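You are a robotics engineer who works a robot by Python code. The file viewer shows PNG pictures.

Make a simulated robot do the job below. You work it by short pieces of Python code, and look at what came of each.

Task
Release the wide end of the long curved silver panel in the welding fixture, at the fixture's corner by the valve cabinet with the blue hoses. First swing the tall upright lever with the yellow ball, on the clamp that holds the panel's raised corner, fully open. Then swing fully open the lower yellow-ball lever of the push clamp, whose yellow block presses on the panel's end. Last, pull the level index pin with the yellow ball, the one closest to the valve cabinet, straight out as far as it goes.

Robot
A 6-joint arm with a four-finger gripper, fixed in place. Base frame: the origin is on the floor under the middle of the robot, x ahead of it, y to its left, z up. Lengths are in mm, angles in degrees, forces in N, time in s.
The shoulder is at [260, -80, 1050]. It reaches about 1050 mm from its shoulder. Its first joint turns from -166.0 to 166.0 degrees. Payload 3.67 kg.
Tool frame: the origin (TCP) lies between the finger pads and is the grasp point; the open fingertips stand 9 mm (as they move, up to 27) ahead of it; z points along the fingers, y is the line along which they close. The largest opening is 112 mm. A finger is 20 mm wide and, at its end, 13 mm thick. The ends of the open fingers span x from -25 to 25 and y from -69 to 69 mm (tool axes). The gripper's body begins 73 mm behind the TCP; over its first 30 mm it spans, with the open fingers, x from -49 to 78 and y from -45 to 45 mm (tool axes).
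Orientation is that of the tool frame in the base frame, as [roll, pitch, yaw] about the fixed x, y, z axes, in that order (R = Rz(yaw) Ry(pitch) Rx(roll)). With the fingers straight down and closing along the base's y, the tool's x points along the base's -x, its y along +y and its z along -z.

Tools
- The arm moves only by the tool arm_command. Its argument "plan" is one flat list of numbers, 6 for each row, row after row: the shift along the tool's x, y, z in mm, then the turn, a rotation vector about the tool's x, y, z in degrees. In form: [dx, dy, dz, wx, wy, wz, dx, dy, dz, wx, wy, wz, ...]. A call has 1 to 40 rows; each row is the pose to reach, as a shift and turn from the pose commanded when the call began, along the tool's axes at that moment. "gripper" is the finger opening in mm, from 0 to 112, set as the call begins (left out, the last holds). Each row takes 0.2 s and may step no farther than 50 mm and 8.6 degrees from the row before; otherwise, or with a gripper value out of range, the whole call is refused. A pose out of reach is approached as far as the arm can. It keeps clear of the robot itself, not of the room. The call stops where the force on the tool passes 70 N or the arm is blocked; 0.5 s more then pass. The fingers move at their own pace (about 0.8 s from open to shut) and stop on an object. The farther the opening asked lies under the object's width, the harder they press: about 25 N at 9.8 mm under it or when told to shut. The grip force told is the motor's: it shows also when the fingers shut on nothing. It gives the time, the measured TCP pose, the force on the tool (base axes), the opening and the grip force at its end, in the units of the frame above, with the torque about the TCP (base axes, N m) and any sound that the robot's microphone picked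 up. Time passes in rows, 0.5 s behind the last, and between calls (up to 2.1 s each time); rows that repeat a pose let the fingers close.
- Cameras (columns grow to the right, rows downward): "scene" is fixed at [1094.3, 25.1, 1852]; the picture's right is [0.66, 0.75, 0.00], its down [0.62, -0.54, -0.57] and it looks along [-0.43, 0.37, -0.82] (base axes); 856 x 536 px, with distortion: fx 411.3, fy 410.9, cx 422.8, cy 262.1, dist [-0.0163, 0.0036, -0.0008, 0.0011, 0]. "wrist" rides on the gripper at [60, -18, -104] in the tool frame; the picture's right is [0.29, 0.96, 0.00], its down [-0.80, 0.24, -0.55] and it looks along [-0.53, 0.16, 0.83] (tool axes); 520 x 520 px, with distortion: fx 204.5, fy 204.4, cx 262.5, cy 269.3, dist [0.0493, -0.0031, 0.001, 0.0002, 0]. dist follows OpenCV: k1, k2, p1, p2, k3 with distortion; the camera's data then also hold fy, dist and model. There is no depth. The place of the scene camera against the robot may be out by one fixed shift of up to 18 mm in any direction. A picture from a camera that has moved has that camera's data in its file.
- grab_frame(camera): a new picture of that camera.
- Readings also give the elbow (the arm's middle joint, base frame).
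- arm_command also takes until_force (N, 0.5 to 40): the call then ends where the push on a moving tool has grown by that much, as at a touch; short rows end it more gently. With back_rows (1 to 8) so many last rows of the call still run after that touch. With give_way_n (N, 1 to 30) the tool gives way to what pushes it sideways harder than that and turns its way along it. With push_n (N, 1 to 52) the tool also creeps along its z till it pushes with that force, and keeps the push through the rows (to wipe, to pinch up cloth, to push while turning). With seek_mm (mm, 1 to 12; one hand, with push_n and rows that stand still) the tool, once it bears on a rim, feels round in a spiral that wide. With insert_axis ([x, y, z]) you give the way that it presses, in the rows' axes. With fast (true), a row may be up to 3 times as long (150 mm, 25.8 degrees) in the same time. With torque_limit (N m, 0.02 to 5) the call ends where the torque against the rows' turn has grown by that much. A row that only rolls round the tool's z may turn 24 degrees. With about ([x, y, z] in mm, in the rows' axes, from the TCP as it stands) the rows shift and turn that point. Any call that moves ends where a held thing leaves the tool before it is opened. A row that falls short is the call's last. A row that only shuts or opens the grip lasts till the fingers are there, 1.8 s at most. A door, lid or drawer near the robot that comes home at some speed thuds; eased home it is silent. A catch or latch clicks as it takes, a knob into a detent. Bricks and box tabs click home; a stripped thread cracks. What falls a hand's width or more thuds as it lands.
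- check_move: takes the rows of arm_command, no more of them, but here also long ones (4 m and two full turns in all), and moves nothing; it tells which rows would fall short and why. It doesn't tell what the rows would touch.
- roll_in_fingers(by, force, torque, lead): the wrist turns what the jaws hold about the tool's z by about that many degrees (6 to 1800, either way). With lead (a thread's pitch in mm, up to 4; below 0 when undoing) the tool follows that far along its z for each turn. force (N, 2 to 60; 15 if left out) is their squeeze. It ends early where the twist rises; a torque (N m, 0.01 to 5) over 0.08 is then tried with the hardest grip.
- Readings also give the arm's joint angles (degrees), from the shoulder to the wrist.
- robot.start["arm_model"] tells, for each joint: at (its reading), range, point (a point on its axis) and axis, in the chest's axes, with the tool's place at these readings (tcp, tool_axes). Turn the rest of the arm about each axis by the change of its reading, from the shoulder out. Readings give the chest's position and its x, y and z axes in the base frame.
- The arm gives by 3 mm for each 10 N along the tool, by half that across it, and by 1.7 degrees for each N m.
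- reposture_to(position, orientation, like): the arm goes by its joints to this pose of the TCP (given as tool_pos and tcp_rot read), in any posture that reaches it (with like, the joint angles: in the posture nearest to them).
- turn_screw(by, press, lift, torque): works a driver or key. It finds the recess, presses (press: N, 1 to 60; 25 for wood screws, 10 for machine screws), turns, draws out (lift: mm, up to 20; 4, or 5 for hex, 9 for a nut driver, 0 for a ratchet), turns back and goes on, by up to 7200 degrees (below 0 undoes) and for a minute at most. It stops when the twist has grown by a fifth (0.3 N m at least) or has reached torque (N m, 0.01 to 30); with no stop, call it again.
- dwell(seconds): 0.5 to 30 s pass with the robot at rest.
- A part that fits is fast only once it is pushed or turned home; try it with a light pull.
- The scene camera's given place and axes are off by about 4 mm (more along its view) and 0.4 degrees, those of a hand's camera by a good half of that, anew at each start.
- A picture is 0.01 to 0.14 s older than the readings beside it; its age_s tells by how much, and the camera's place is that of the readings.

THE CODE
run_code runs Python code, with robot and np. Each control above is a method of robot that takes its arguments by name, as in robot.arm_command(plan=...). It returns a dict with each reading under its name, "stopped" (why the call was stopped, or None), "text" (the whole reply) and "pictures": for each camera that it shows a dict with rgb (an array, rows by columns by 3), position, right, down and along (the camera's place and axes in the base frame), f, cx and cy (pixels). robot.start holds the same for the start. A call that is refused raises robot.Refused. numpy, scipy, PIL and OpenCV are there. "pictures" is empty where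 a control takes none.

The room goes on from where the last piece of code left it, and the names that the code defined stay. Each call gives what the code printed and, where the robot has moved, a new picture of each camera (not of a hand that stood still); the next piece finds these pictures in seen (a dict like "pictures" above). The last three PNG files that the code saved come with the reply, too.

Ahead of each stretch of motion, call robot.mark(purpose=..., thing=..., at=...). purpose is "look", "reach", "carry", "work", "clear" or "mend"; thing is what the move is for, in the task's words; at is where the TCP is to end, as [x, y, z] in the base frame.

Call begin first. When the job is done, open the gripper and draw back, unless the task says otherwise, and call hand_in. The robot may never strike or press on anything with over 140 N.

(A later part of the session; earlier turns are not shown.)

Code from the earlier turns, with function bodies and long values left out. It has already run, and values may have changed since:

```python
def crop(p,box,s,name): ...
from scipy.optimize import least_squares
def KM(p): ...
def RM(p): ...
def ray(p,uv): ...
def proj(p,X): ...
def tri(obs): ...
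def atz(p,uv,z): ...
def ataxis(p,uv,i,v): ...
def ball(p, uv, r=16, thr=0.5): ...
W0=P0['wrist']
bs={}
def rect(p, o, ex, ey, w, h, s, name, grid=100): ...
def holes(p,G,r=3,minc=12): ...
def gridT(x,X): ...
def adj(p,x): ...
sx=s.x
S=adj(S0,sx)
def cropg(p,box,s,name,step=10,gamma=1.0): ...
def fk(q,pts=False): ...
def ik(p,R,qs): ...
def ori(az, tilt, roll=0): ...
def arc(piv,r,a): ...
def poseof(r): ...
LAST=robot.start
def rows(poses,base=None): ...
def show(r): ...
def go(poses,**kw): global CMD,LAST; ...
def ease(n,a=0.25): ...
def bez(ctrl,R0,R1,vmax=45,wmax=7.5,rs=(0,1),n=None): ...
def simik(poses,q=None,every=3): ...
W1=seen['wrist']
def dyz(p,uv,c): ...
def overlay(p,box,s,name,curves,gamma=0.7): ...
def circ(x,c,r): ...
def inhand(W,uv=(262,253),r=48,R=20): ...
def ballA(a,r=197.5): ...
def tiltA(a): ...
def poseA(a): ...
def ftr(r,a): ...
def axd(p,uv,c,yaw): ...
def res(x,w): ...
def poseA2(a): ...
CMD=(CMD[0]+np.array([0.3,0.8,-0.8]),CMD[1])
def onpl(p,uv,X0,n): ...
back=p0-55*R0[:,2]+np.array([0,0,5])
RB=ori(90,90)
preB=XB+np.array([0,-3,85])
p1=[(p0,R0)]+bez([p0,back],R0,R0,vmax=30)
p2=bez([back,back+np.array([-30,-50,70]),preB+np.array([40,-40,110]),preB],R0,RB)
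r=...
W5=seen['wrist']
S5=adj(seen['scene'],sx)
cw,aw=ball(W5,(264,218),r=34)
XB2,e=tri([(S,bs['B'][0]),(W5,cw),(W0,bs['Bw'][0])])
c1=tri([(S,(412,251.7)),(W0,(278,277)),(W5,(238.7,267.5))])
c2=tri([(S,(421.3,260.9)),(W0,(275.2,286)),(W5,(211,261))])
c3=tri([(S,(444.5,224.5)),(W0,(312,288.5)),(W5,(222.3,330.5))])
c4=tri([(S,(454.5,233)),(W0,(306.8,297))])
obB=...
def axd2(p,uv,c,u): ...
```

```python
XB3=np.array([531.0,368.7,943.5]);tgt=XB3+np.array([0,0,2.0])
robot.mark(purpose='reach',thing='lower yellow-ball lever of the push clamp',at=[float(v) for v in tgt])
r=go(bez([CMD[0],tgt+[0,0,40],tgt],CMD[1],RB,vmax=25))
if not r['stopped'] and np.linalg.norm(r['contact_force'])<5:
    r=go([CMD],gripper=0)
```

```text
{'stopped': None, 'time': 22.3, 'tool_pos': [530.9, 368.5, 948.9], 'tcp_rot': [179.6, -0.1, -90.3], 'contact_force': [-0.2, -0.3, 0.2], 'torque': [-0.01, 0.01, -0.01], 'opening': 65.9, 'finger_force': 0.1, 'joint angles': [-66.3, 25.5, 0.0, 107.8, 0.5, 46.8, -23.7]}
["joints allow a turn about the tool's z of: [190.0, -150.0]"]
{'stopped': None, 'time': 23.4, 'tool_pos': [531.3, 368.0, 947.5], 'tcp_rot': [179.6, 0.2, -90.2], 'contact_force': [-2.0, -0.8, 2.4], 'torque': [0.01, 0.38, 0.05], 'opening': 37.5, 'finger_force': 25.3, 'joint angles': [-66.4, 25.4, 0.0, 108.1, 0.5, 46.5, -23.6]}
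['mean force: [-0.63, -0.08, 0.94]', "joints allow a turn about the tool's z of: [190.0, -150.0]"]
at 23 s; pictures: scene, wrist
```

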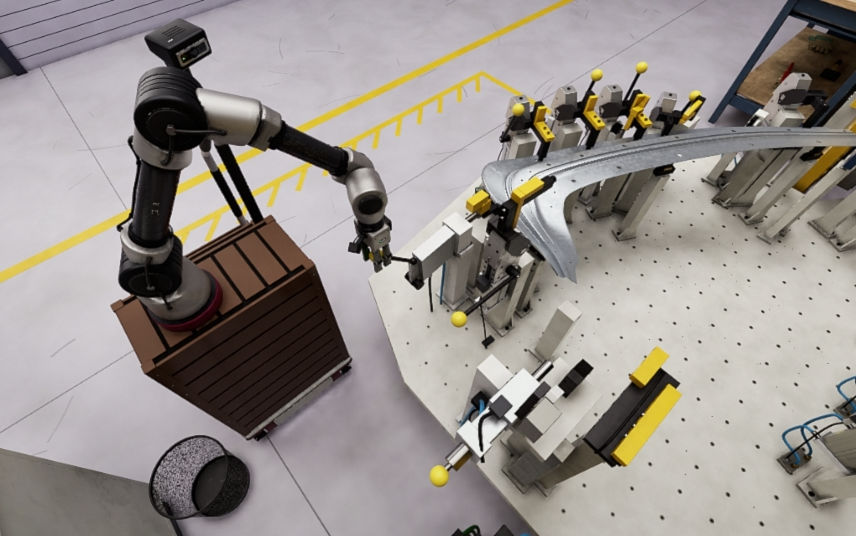

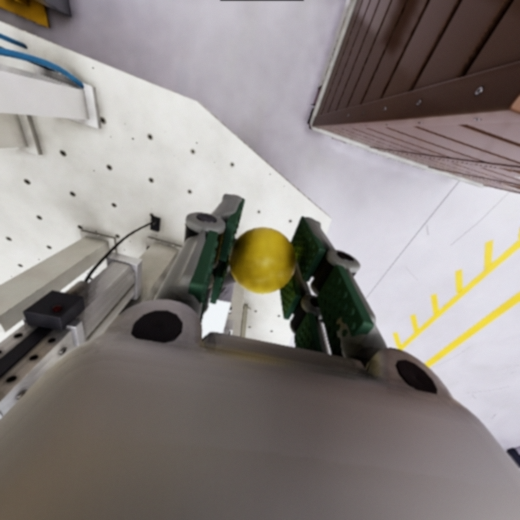

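```python
print(inhand(seen['wrist'],(263,259),R=19.2))
pB=np.array([531.0,474,741.]);vB=XB3-pB;rB=np.hypot(vB[1],vB[2]);b0_=np.degrees(np.arctan2(-vB[1],vB[2]));print(rB,b0_)
offB=np.array([0,0,3.0])
def tiltB(a): return np.interp(a,[b0_,55,80,100,120,150],[90,77,68,67,72,76])
def poseB(a):
    R=ori(90,tiltB(a));return arc(pB,rB,a)-R@offB,R
d0=CMD[0]-poseB(b0_)[0];print(d0)
angs=b0_+(68-b0_)*ease(14,0.35)
path=[(poseB(a)[0]+d0*max(0,1-(i+1)/8),poseB(a)[1]) for i,a in enumerate(angs)]
robot.mark(purpose='work',thing='lower yellow-ball lever of the push clamp',at=[float(v) for v in path[-1][0]])
r=go(path);print(ftr(r,68))
```

```text
(array([531.01, 368.33, 947.61]), array([-0.33,  0.29, -0.11]))
228.24184541840702 27.474431626277134
[ 0.  0. -1.]
{'stopped': None, 'time': 26.5, 'tool_pos': [530.3, 263.8, 830.7], 'tcp_rot': [180.0, 17.7, -90.0], 'contact_force': [-1.7, 12.0, 0.7], 'torque': [0.06, -0.04, 0.03], 'opening': 37.5, 'finger_force': 24.6, 'joint angles': [-52.3, 28.0, 0.0, 127.8, 47.4, 14.7, -82.8]}
["joints allow a turn about the tool's z of: [250.0, -90.0]"]
tang -5.1 rad -10.9 x -1.7
at 27 s; pictures: scene, wrist
```

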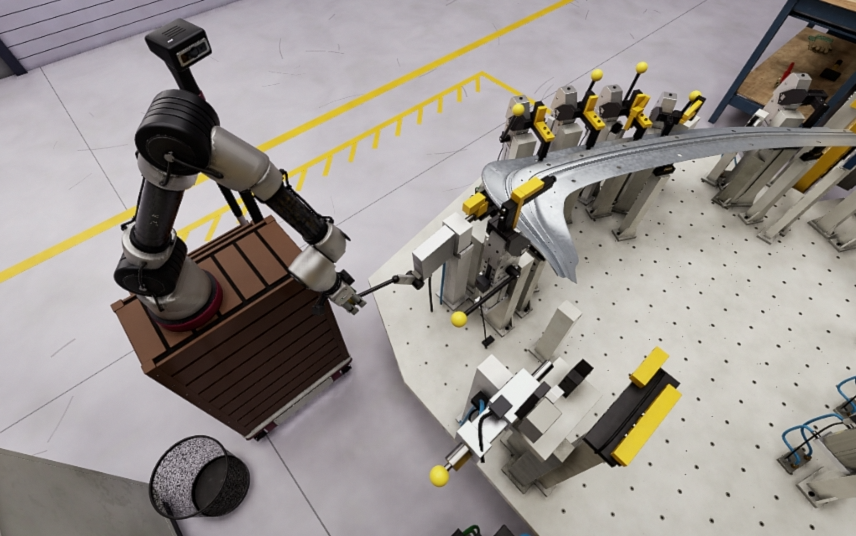

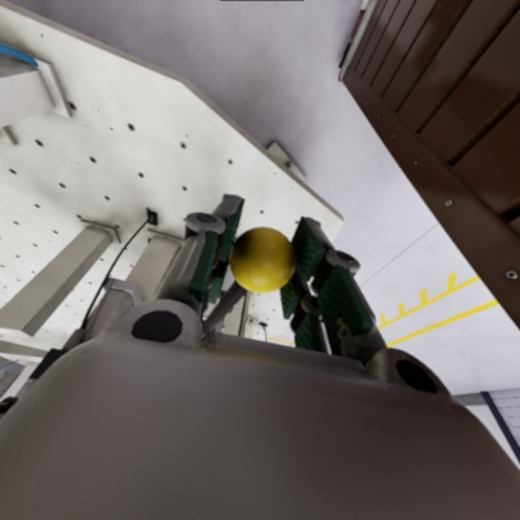

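```python
S6=adj(seen['scene'],sx);print(inhand(seen['wrist'],(263,259),R=19.2))
cropg(S6,(440,175,510,240),12,'a.png',gamma=0.6,step=5);cropg(S,(440,175,510,240),12,'b.png',gamma=0.6,step=5);cropg(S6,(320,240,450,330),8,'c.png',gamma=0.6)
```

```text
(array([531.57, 266.61, 830.24]), array([-2.53, -1.27,  1.29]))
at 27 s; pictures: a.png, b.png, c.png
```

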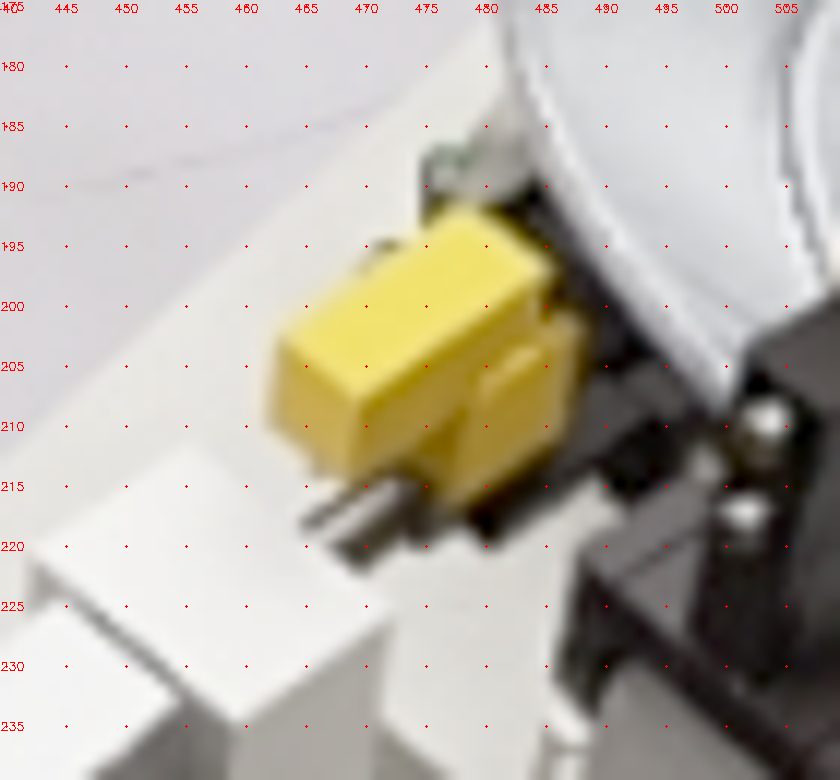

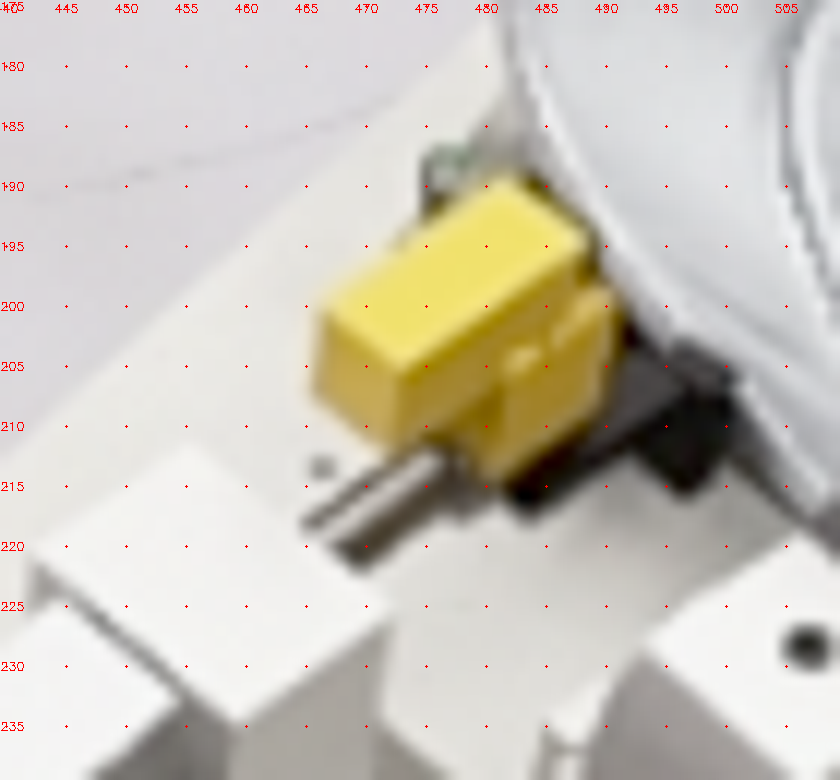

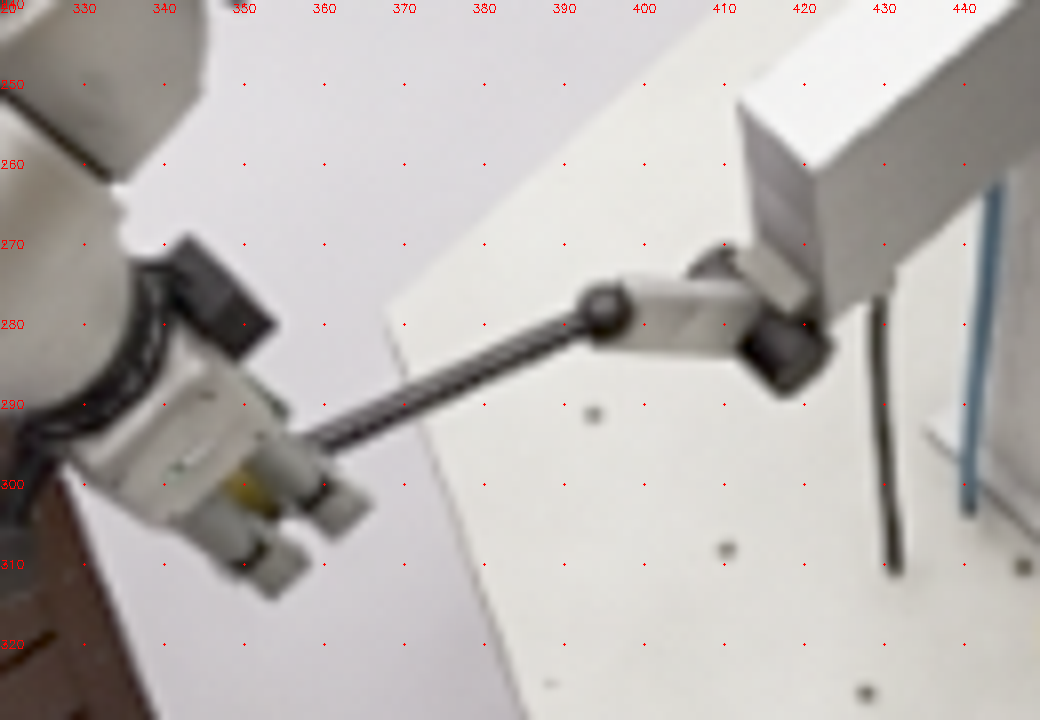

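```python
def tiltB(a): return np.interp(a,[b0_,55,80,100,120,150],[90,77,68,67,71,72])
def poseB2(a):
    R=ori(90,tiltB(a));X=arc(pB,np.interp(a,[68,78,118,135],[rB,226.0,223.8,223.3]),a);X[0]=np.interp(a,[68,80],[531,530.4]);return X-R@offB,R
angs=np.arange(70.5,134,2.5)
path=[poseB2(a) for a in angs]
simik(path,every=4)
robot.mark(purpose='work',thing='lower yellow-ball lever of the push clamp',at=[float(v) for v in poseB2(110)[0]])
r=go(path,until_force=18)
p,Rt=poseof(r);Xb=p+Rt@offB;an=np.degrees(np.arctan2(pB[1]-Xb[1],Xb[2]-pB[2]));print(Xb,an,ftr(r,an))
```

```text
0 [531. 258. 820.] [-50.  30.   0. 127.  56.  14. -93.] 0.0 [ 418.  109. 1398.  531.  183. 1044.]
4 [530. 250. 781.] [ -42.   36.    0.  127.   85.   16. -130.] 0.0 [ 468.  111. 1369.  530.  161. 1000.]
8 [530. 248. 742.] [ -39.   43.    0.  127.  102.   18. -152.] 0.0 [ 506.  119. 1335.  530.  157.  960.]
12 [530. 252. 703.] [ -37.   49.    0.  125.  115.   20. -167.] 0.0 [ 537.  129. 1297.  530.  160.  921.]
16 [530. 263. 665.] [ -38.   55.    0.  122.  120.   19. -171.] 0.0 [ 549.  149. 1263.  530.  179.  886.]
20 [530. 280. 630.] [ -41.   60.    0.  117.  122.   17. -171.] 0.0 [ 551.  173. 1230.  530.  203.  854.]
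24 [530. 303. 599.] [ -43.   64.    0.  112.  123.   16. -169.] 0.0 [ 550.  194. 1199.  530.  227.  823.]
25 [530. 310. 592.] [ -44.   65.    0.  110.  123.   16. -168.] 0.0 [ 548.  200. 1192.  530.  234.  816.]
{'stopped': "stopped in row 7: the force on the tool changed by as much as was asked; the commanded pose now lies on the row's line, as far along as the tool got", 'time': 29.8, 'tool_pos': [528.8, 250.4, 777.9], 'tcp_rot': [179.8, 22.0, -90.0], 'contact_force': [1.3, 4.9, -0.2], 'torque': [-0.02, -0.14, 0.0], 'opening': 37.5, 'finger_force': 24.3, 'joint angles': [-42.4, 36.5, 0.0, 127.3, 86.9, 16.3, -132.3]}
["joints allow a turn about the tool's z of: [300.0, -40.0]", "stopped in row 7: the force on the tool changed by as much as was asked; the commanded pose now lies on the row's line, as far along as the tool got"]
[528.79 251.52 775.12] 81.28117169895475 tang -0.5 rad -4.9 x 1.3
at 30 s; pictures: scene, wrist
```

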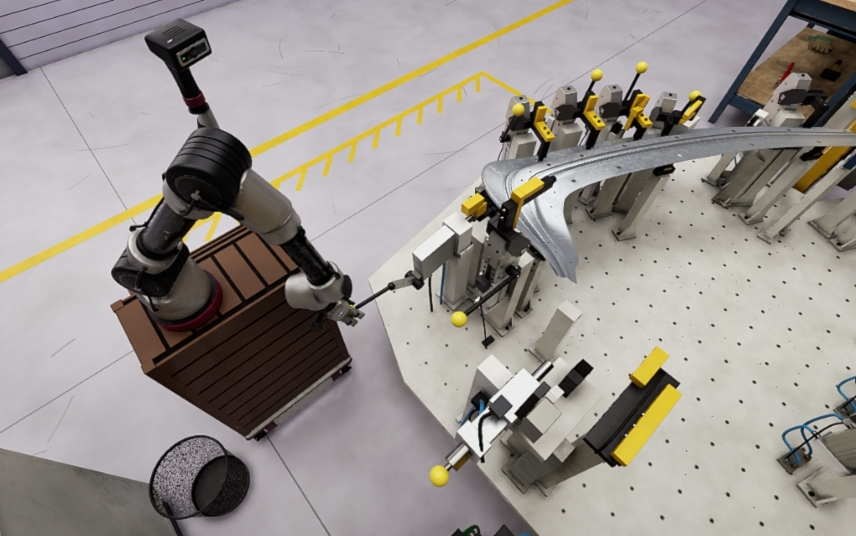

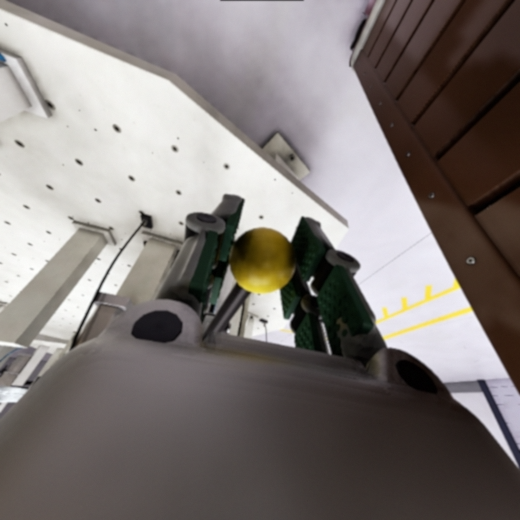

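```python
S7=adj(seen['scene'],sx)
def shift(a,b,box):
    def yl(p):
        rgb=p['rgb'].astype(np.float32);y=((rgb[...,0]+rgb[...,1])/2-rgb[...,2])/(rgb.mean(2)+20);y=y[box[1]:box[3],box[0]:box[2]]
        top=(rgb[box[1]:box[3],box[0]:box[2],0]>200)&(y>0.3);w=np.clip((y-0.1)/0.4,0,1)
        yy,xx=np.mgrid[box[1]:box[3],box[0]:box[2]];return np.array([(w*xx).sum(),(w*yy).sum()])/w.sum()
    return yl(a),yl(b)
ax=np.array([0,np.cos(np.radians(9.4)),np.sin(np.radians(9.4))])
Xk=tri([(S,(472.8,205.3)),(W1,(420,160.3))]);print(Xk)
for q in (S6,S7):
    a,b=shift(S,q,(452,185,495,222));dd=proj(S,Xk[0]-10*ax)[0]-proj(S,Xk[0])[0];print(b-a,dd,10*(b-a)@dd/(dd@dd))
cropg(S7,(440,175,510,240),12,'a.png',gamma=0.6,step=5);cropg(S7,(300,240,450,340),8,'c.png',gamma=0.6)
```

```text
(array([583.43, 681.96, 954.04]), [array([0.7, 0.1]), array([ 1.4, -0.1])])
[-3.05  2.16] [-2.47  2.06] 11.567989773166548
[-4.21  2.9 ] [-2.47  2.06] 15.82720730605565
at 30 s; pictures: a.png, c.png
```

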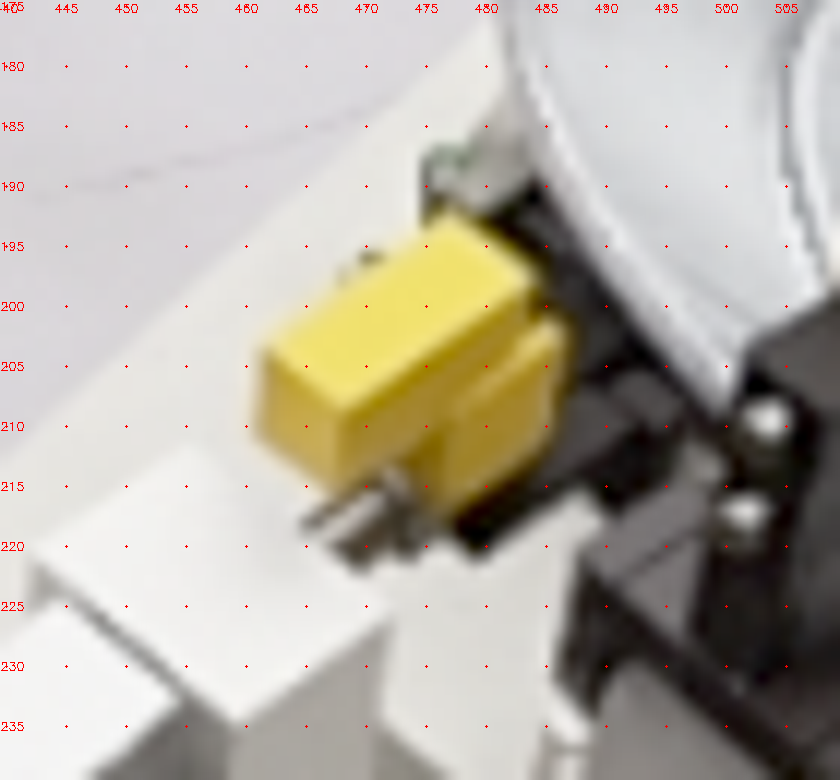

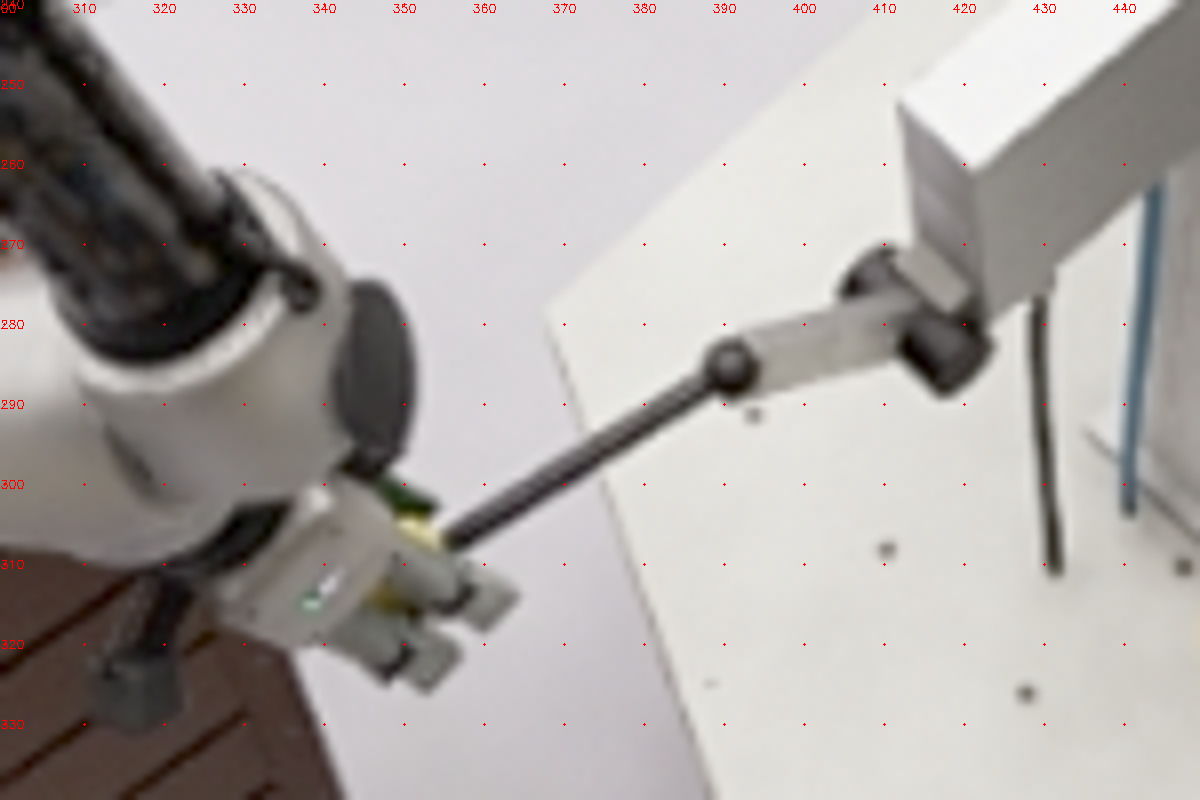

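```python
pb0=np.array(LAST['tool_pos'])
CMD=(CMD[0]+np.array([0,-0.7,-1.0]),CMD[1])
def poseB3(a):
    R=ori(90,np.interp(a,[81.3,100,120],[68,68,71]));X=arc(pB,np.interp(a,[81,118],[225,223]),a);X[0]=529;return X-R@offB,R
path=[poseB3(a) for a in np.arange(an+2,an+30,2)]
r=go(path,until_force=24)
p,Rt=poseof(r);Xb=p+Rt@offB;an2=np.degrees(np.arctan2(pB[1]-Xb[1],Xb[2]-pB[2]));print(Xb,an2,ftr(r,an2),p-pb0)
```

```text
{'stopped': "stopped in row 2: the force on the tool changed by as much as was asked; the commanded pose now lies on the row's line, as far along as the tool got", 'time': 30.9, 'tool_pos': [529.7, 250.6, 776.2], 'tcp_rot': [-180.0, 22.2, -90.0], 'contact_force': [1.7, 2.5, 0.2], 'torque': [-0.01, 0.21, -0.03], 'opening': 38.2, 'finger_force': 24.8, 'joint angles': [-42.2, 36.7, 0.0, 127.4, 88.3, 16.3, -133.9]}
["joints allow a turn about the tool's z of: [300.0, -40.0]", "stopped in row 2: the force on the tool changed by as much as was asked; the commanded pose now lies on the row's line, as far along as the tool got"]
[529.7  251.73 773.42] 81.70070274812282 tang -0.6 rad -2.4 x 1.7 [ 0.9  0.2 -1.7]
at 31 s; pictures: scene, wrist
```

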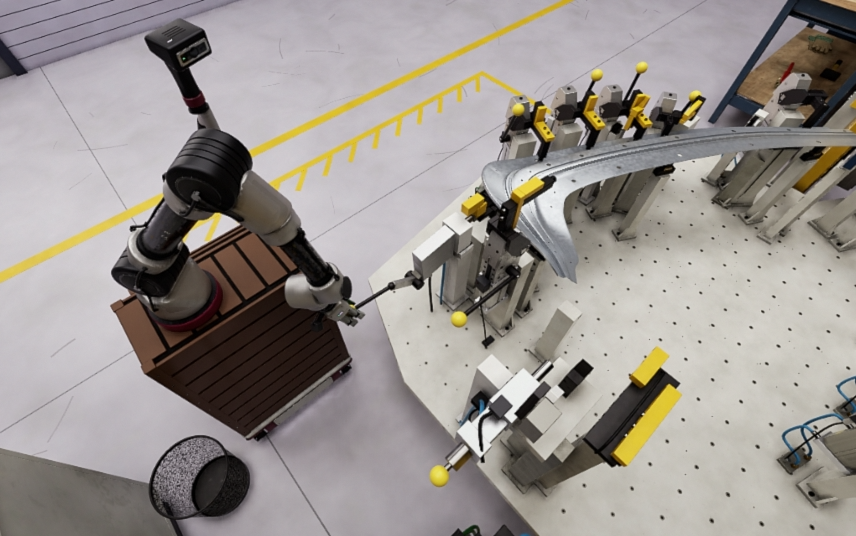

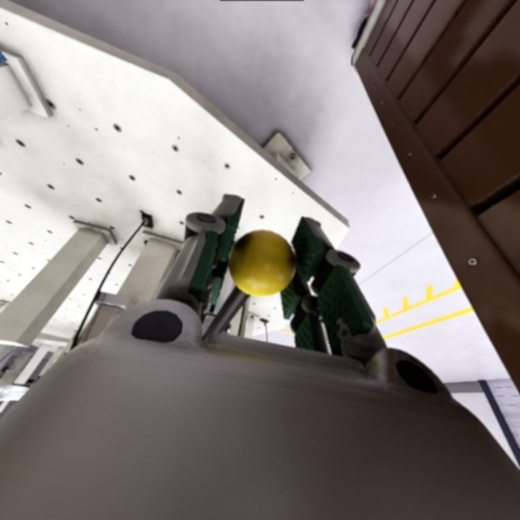

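```python
XC=S['position']+ray(S,bs['C'][0])*19.2/np.sin(bs['C'][1]);print(XC)
RC=ori(72,15)
q=np.array([-5,45,0,70,85,70,-120.])
for dy in (0,-60,-120): 
    q,e=ik(XC+[0,dy,0],RC,q);print(q,e,fk(q,True)[2][[3,5]])
preC=XC-105*RC[:,2]
p0,R0=CMD
back=p0-62*R0[:,2]
p1=[(p0,R0)]+bez([p0,back],R0,R0,vmax=32)
p2=bez([back,back+np.array([30,-40,70]),preC-130*RC[:,2]+np.array([-60,40,0]),preC],R0,RC)
q=simik(p1);simik(p2,q,every=2)
print(robot.check_move(plan=rows(p1+p2))['text'])
cv=[[p for p,R in p2],[p-237*R[:,2] for p,R in p2],[p+R@[90,-18,-110] for p,R in p2],[XC+[0,-d,0] for d in (0,50,100,150)]]
overlay(S7,(150,200,650,536),2.6,'a.png',cv,0.8)
overlay(W0,(0,100,360,460),3.2,'b.png',cv,0.8)
cropg(S7,(420,380,540,500),9,'c.png',gamma=0.7)
```

```text
[1027.67  139.83  894.51]
[  -0.44   65.45    0.     58.54   87.26   66.55 -120.98] 3.787996813306711e-13 [[ 661.49  -76.32 1189.88]
 [ 957.14  -77.45  955.7 ]]
[   4.22   65.76    0.     57.86   84.63   70.44 -120.87] 2.719314005279059e-13 [[ 661.14 -109.05 1187.75]
 [ 957.14 -137.45  955.7 ]]
[   8.8    66.73    0.     55.64   81.88   74.4  -120.05] 2.704824736086919e-13 [[ 659.73 -141.43 1180.89]
 [ 957.14 -197.45  955.7 ]]
0 [530. 251. 776.] [ -42.   37.    0.  127.   88.   16. -134.] 0.0 [ 472.  113. 1365.  530.  161.  995.]
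2 [530. 227. 834.] [ -43.   27.    0.  131.   69.   17. -113.] 0.0 [ 426.   76. 1410.  530.  138. 1053.]
0 [533. 223. 839.] [ -42.   26.    0.  131.   69.   18. -114.] 0.0 [ 425.   68. 1414.  532.  131. 1057.]
2 [564. 197. 865.] [ -33.   23.    0.  132.   71.   23. -121.] 0.0 [ 429.   31. 1425.  558.   87. 1074.]
4 [630. 152. 891.] [ -18.   23.    0.  128.   71.   34. -131.] 0.0 [ 453.  -15. 1424.  613.   14. 1083.]
6 [703. 108. 910.] [  -6.   28.    0.  119.   71.   45. -135.] 0.0 [ 490.  -53. 1407.  676.  -55. 1079.]
8 [781.  70. 923.] [   2.   34.    0.  108.   72.   56. -135.] 0.0 [ 531.  -87. 1378.  741. -115. 1066.]
10 [862.  39. 931.] [   7.   43.    0.   94.   74.   65. -133.] 0.0 [ 574. -116. 1334.  811. -162. 1044.]
12 [945.  27. 931.] [   8.   53.    0.   77.   79.   71. -127.] 0.0 [ 616. -133. 1276.  882. -186. 1013.]
14 [990.  39. 924.] [   8.   59.    0.   68.   83.   73. -124.] 0.0 [ 640. -131. 1235.  921. -178.  988.]
15 [996.  43. 922.] [   7.   60.    0.   66.   84.   73. -124.] 0.0 [ 643. -129. 1228.  926. -174.  983.]
every row is in reach
at 31 s; pictures: scene, wrist, a.png, b.png, c.png
```

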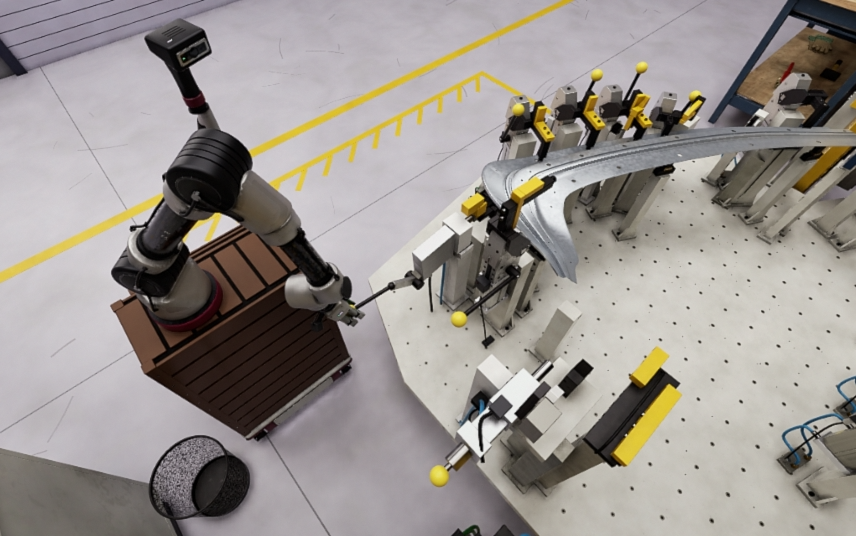

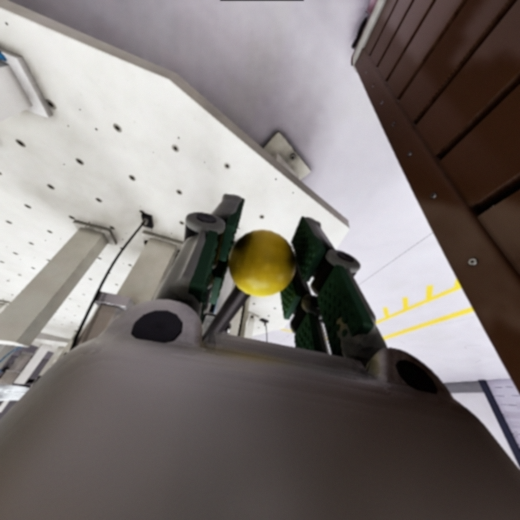

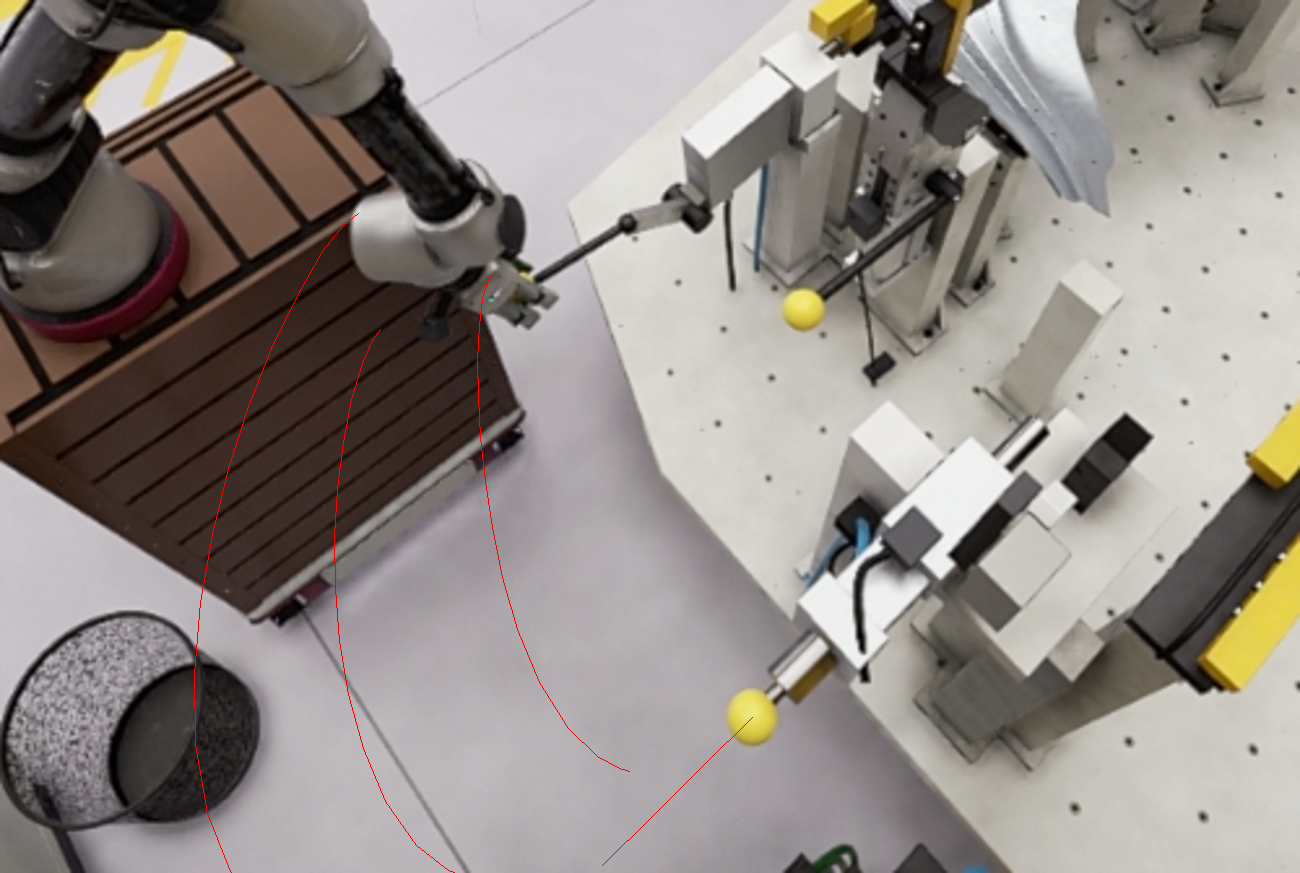

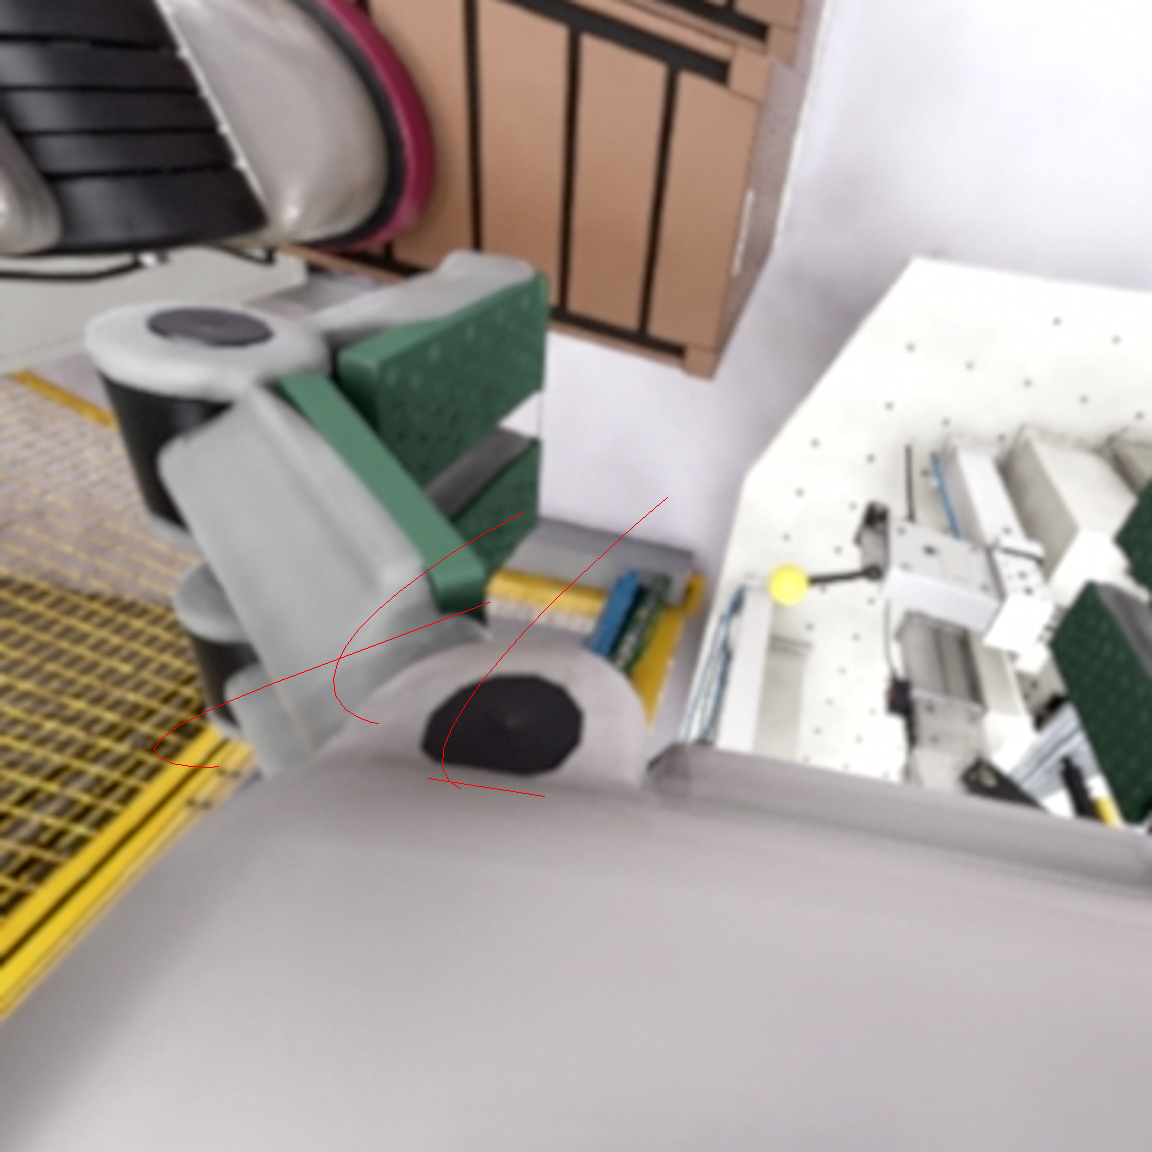

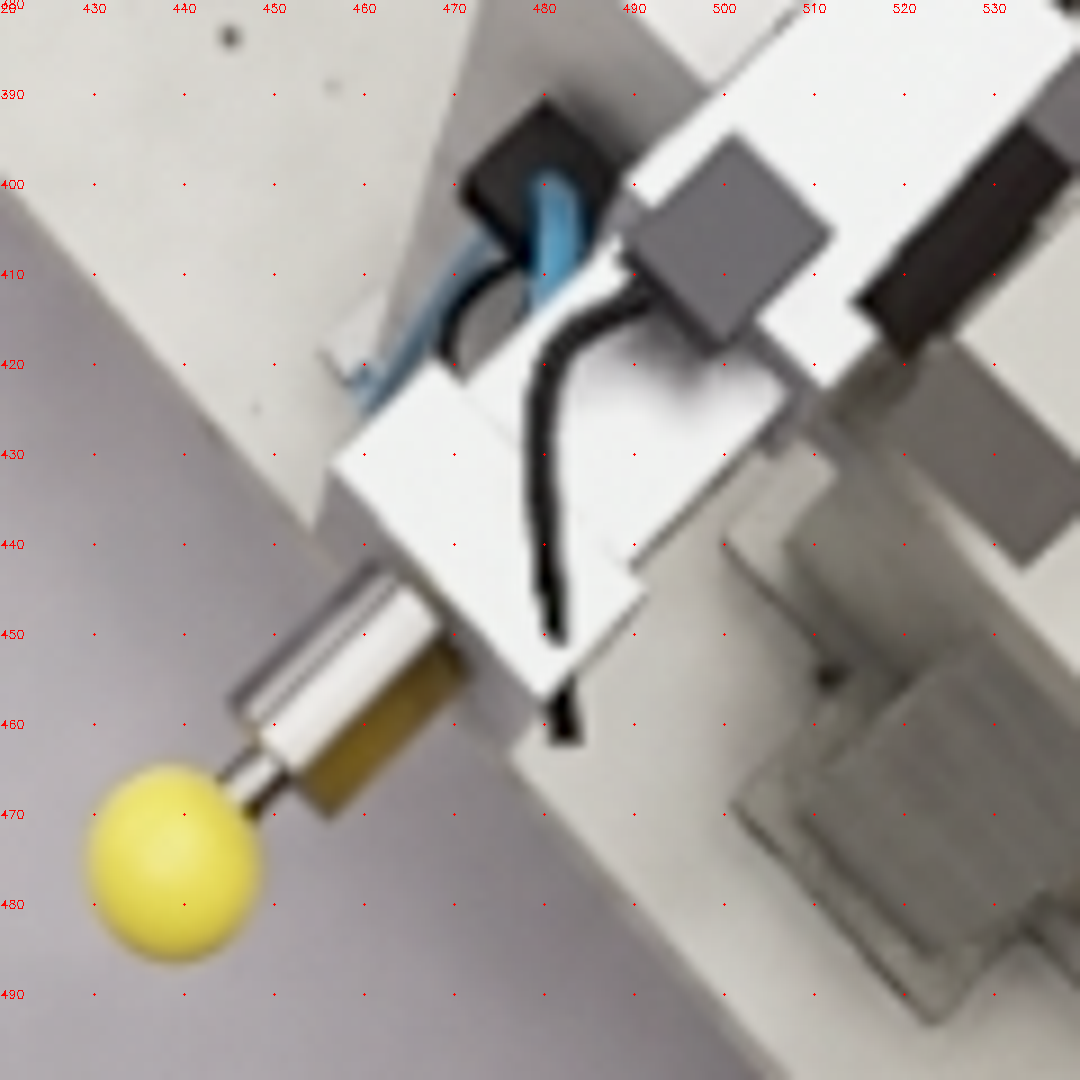

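```python
print('fence foot',[atz(W0,uv,0).round() for uv in [(5,217),(34,231)]],'cabinet foot',[atz(W0,uv,0).round() for uv in [(170,262),(216,273)]])
robot.mark(purpose='clear',thing='lower yellow-ball lever of the push clamp',at=[float(v) for v in back])
r=go(p1,gripper=66)
if not r['stopped'] and r['opening']>55 and np.linalg.norm(r['contact_force'])<5:
    robot.mark(purpose='reach',thing='level index pin with the yellow ball',at=[float(v) for v in preC])
    r=go(p2)
```

```text
fence foot [array([ 1168., -1271.,     0.]), array([ 1230., -1121.,     0.])] cabinet foot [array([1223., -177.,    0.]), array([1224.,  208.,    0.])]
{'stopped': None, 'time': 33.0, 'tool_pos': [528.4, 224.6, 833.4], 'tcp_rot': [179.8, 22.1, -90.1], 'contact_force': [-0.5, -0.3, -0.3], 'torque': [-0.01, 0.02, 0.01], 'opening': 66.3, 'finger_force': 0.0, 'joint angles': [-43.0, 26.5, 0.0, 131.5, 69.0, 17.3, -112.9]}
["joints allow a turn about the tool's z of: [280.0, -60.0]"]
{'stopped': None, 'time': 37.2, 'tool_pos': [994.2, 40.7, 921.6], 'tcp_rot': [179.2, 74.9, -109.0], 'contact_force': [1.2, 0.8, 0.0], 'torque': [-0.01, -0.02, -0.02], 'opening': 66.3, 'finger_force': 0.0, 'joint angles': [7.6, 59.1, 0.0, 67.7, 84.0, 72.6, -124.4]}
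["joints allow a turn about the tool's z of: [290.0, -40.0]"]
at 37 s; pictures: scene, wrist
```

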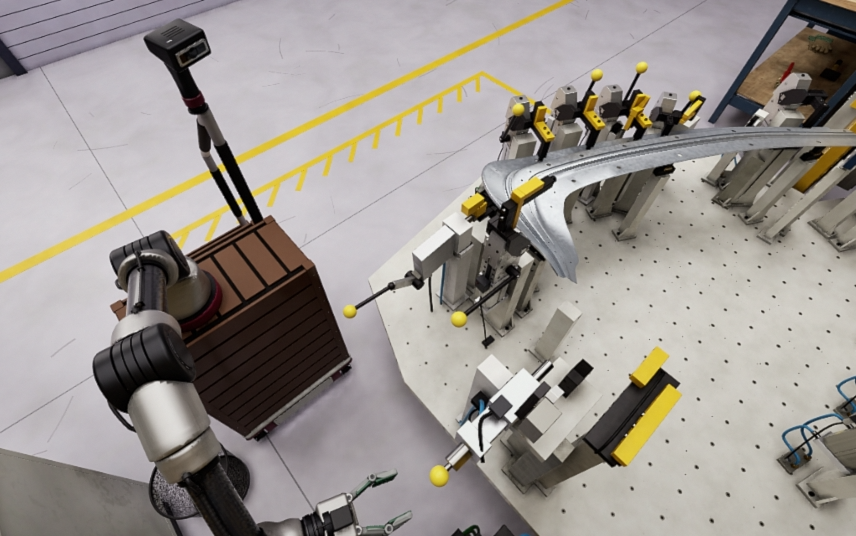

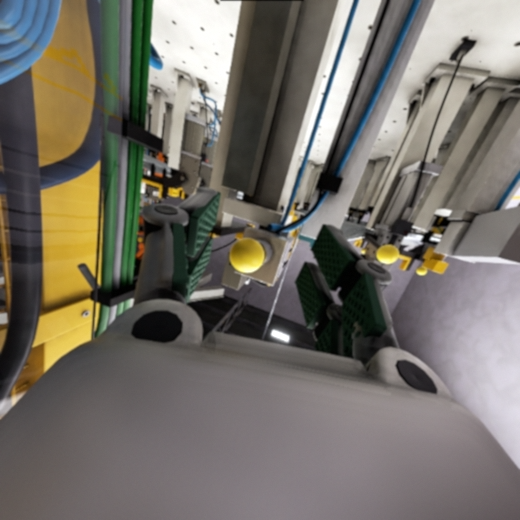

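```python
W8=seen['wrist'];S8=adj(seen['scene'],sx)
cw,aw=ball(W8,(247,255),r=30);print(cw)
XC2,e=tri([(S,bs['C'][0]),(W8,cw)]);print(XC2,e,np.linalg.norm(XC2-W8['position'])*np.sin(aw))
print('A ball check',tri([(S8,ball(S8,(459,318),r=14)[0]),(W8,ball(W8,(388,254),r=18)[0])]))
print('B ball',ball(S8,(350,311),r=12), ataxis(S8,ball(S8,(350,311),r=12)[0],0,530))
print(W8['position'])
for uv in [(130,100),(125,250),(110,320),(160,145),(45,30),(35,250),(98,100),(82,268)]:
    print(uv,ray(W8,uv),ataxis(W8,uv,0,1150).round(),ataxis(W8,uv,0,1200).round())
cropg(W8,(195,185,335,315),8,'a.png',gamma=0.6)
cropg(S8,(360,420,560,536),6,'b.png',gamma=0.6)
```

```text
[246.63 255.2 ]
[1031.26  134.05  946.08] [array([-0. , -0.1]), array([-0.2, -0.1])] 18.94805630467249
A ball check (array([805.13, 411.08, 918.06]), [array([0.4, 0.2]), array([0.4, 0.2])])
B ball (array([349.32, 310.8 ]), np.float64(0.0151800334761394)) [530.   250.32 770.71]
[977.8 -74.8 889.6]
(130, 100) [ 0.69  0.7  -0.18] [1150.   98.  844.] [1200.  149.  831.]
(125, 250) [0.66 0.68 0.33] [1150.  103.  975.] [1200.  154. 1000.]
(110, 320) [0.59 0.57 0.57] [1150.   92. 1055.] [1200.  140. 1103.]
(160, 145) [ 0.63  0.77 -0.09] [1150.  136.  865.] [1200.  197.  858.]
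(45, 30) [ 0.8   0.55 -0.24] [1150.   44.  838.] [1200.   79.  823.]
(35, 250) [0.8  0.49 0.35] [1150.   32.  964.] [1200.   63.  986.]
(98, 100) [ 0.75  0.64 -0.14] [1150.   72.  857.] [1200.  115.  847.]
(82, 268) [0.72 0.57 0.4 ] [1150.   62.  985.] [1200.  101. 1013.]
at 37 s; pictures: a.png, b.png
```

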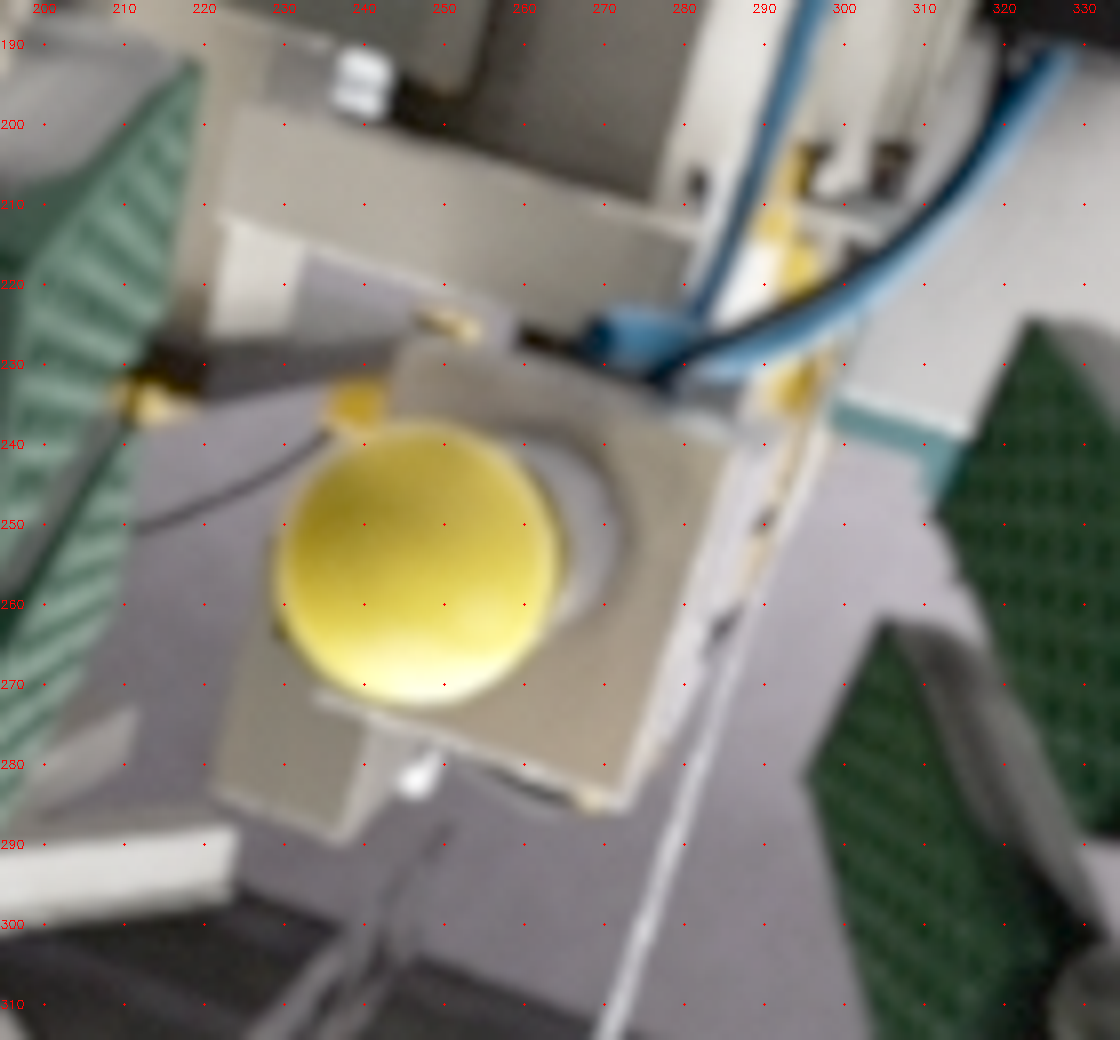

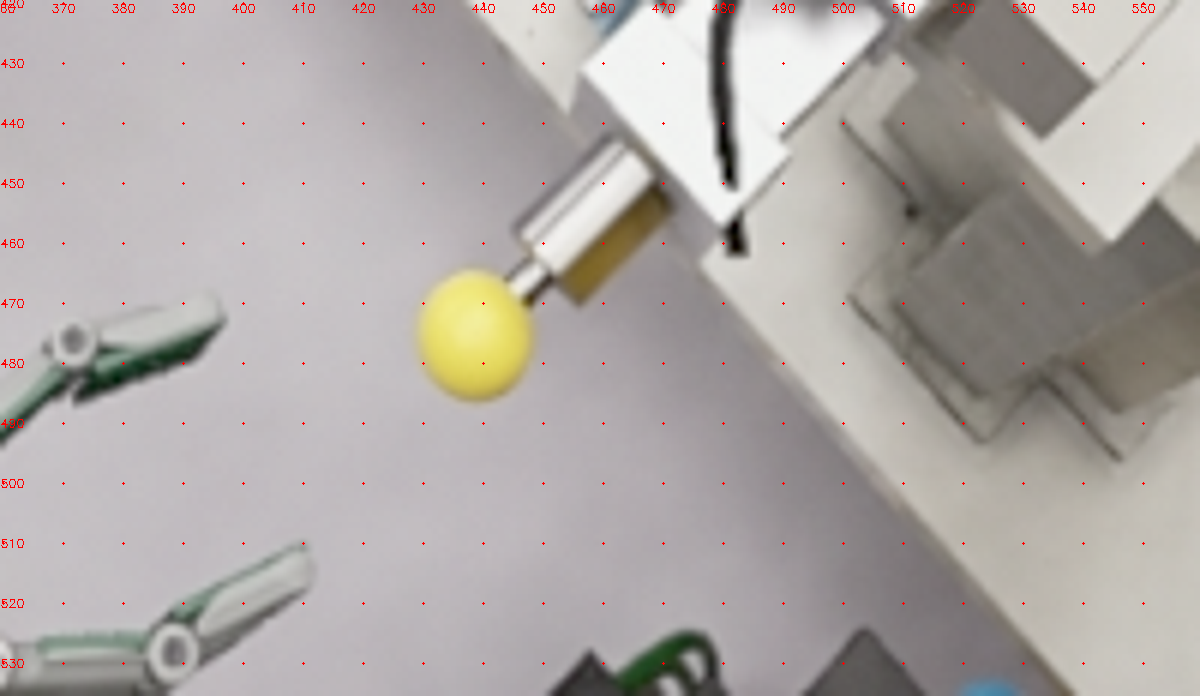

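```python
print(tri([(S,(456.5,431)),(W8,(272,284))]),tri([(S,(480,457)),(W8,(233.5,271.5))]))
cropg(S8,(505,345,575,410),12,'a.png',gamma=0.8,step=5)
for uv in [(438.73,475.38),(448.5,464.8),(464.8,447.3),(535.5,378),(550.5,364)]: print(uv,atz(S,uv,946))
print('housing edges',[atz(S,uv,975).round(1) for uv in [(456.5,431),(467.5,420.3),(480,457),(491.3,445.5),(488.8,398.5),(523,368),(511,423),(539,383)]])
print('base circle',ataxis(W8,(259,252.5),1,214))
```

```text
(array([1001.04,  206.8 ,  994.68]), [array([0.1, 0.1]), array([0.2, 0.1])]) (array([1063.06,  207.14,  996.75]), [array([-0. , -0.1]), array([-0.1, -0. ])])
(438.73, 475.38) [1031.43  134.01  946.  ]
(448.5, 464.8) [1030.3   161.09  946.  ]
(464.8, 447.3) [1028.56  207.68  946.  ]
(535.5, 378) [1030.12  424.56  946.  ]
(550.5, 364) [1031.61  474.83  946.  ]
housing edges [array([998.4, 210.9, 975. ]), array([998.3, 241.7, 975. ]), array([1062.4,  211.6,  975. ]), array([1062.5,  242.9,  975. ]), array([996.5, 305.6, 975. ]), array([1000.1,  408.7,  975. ]), array([1059.6,  303.3,  975. ]), array([1044.2,  408.9,  975. ])]
base circle [1034.46  214.    957.69]
at 37 s; pictures: a.png
```

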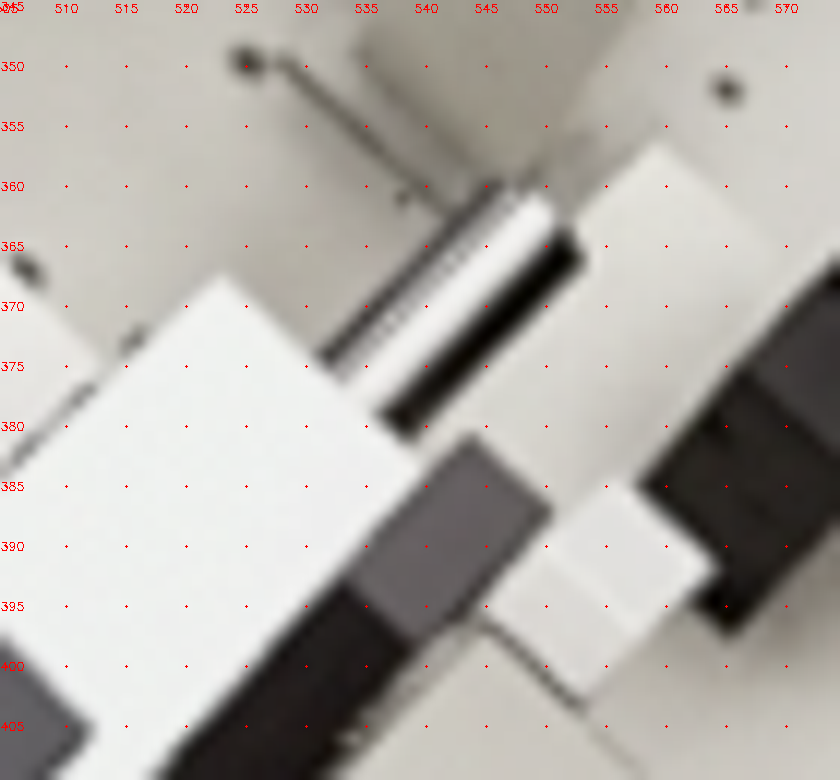

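```python
print([ataxis(W8,uv,1,207).round(1) for uv in [(246,226.5),(285.5,240),(272,284),(233.5,271.5)]])
def circy(y,c,r): return [[c[0]+r*np.cos(t),y,c[1]+r*np.sin(t)] for t in np.linspace(0,2*np.pi,40)]
pts=np.array([ataxis(W8,uv,1,207) for uv in [(260,238.3),(265,240),(269.5,244.5),(272,251),(270.5,257),(266.5,261.7)]]);print(pts)
s=least_squares(lambda x:np.hypot(pts[:,0]-x[0],pts[:,2]-x[1])-x[2],[1032,950,12]);print(s.x,s.fun)
c1=np.array([1001,206.8,994.7]);c2=ataxis(W8,(285.5,240),1,207)
cv=[[c1,c1+[0,200,0]],[c2,c2+[0,200,0]],circy(207,(1031.5,946),11),[c1,c1+[0,0,-70]]]
overlay(W8,(215,210,315,300),11,'a.png',cv,0.7)
overlay(W8,(215,210,315,300),11,'b.png',[],1.3)
```

```text
[array([1061.3,  207. ,  926.5]), array([1002.3,  207. ,  927.5]), array([1001.4,  207. ,  994.7]), array([1062.8,  207. ,  996.7])]
[[1037.32  207.    936.16]
 [1029.76  207.    936.24]
 [1021.8   207.    940.29]
 [1015.72  207.    947.96]
 [1015.25  207.    956.89]
 [1018.81  207.    965.36]]
[1033.37  954.22   18.38] [ 0.11 -0.05 -0.28  0.34 -0.07 -0.05]
at 37 s; pictures: a.png, b.png
```

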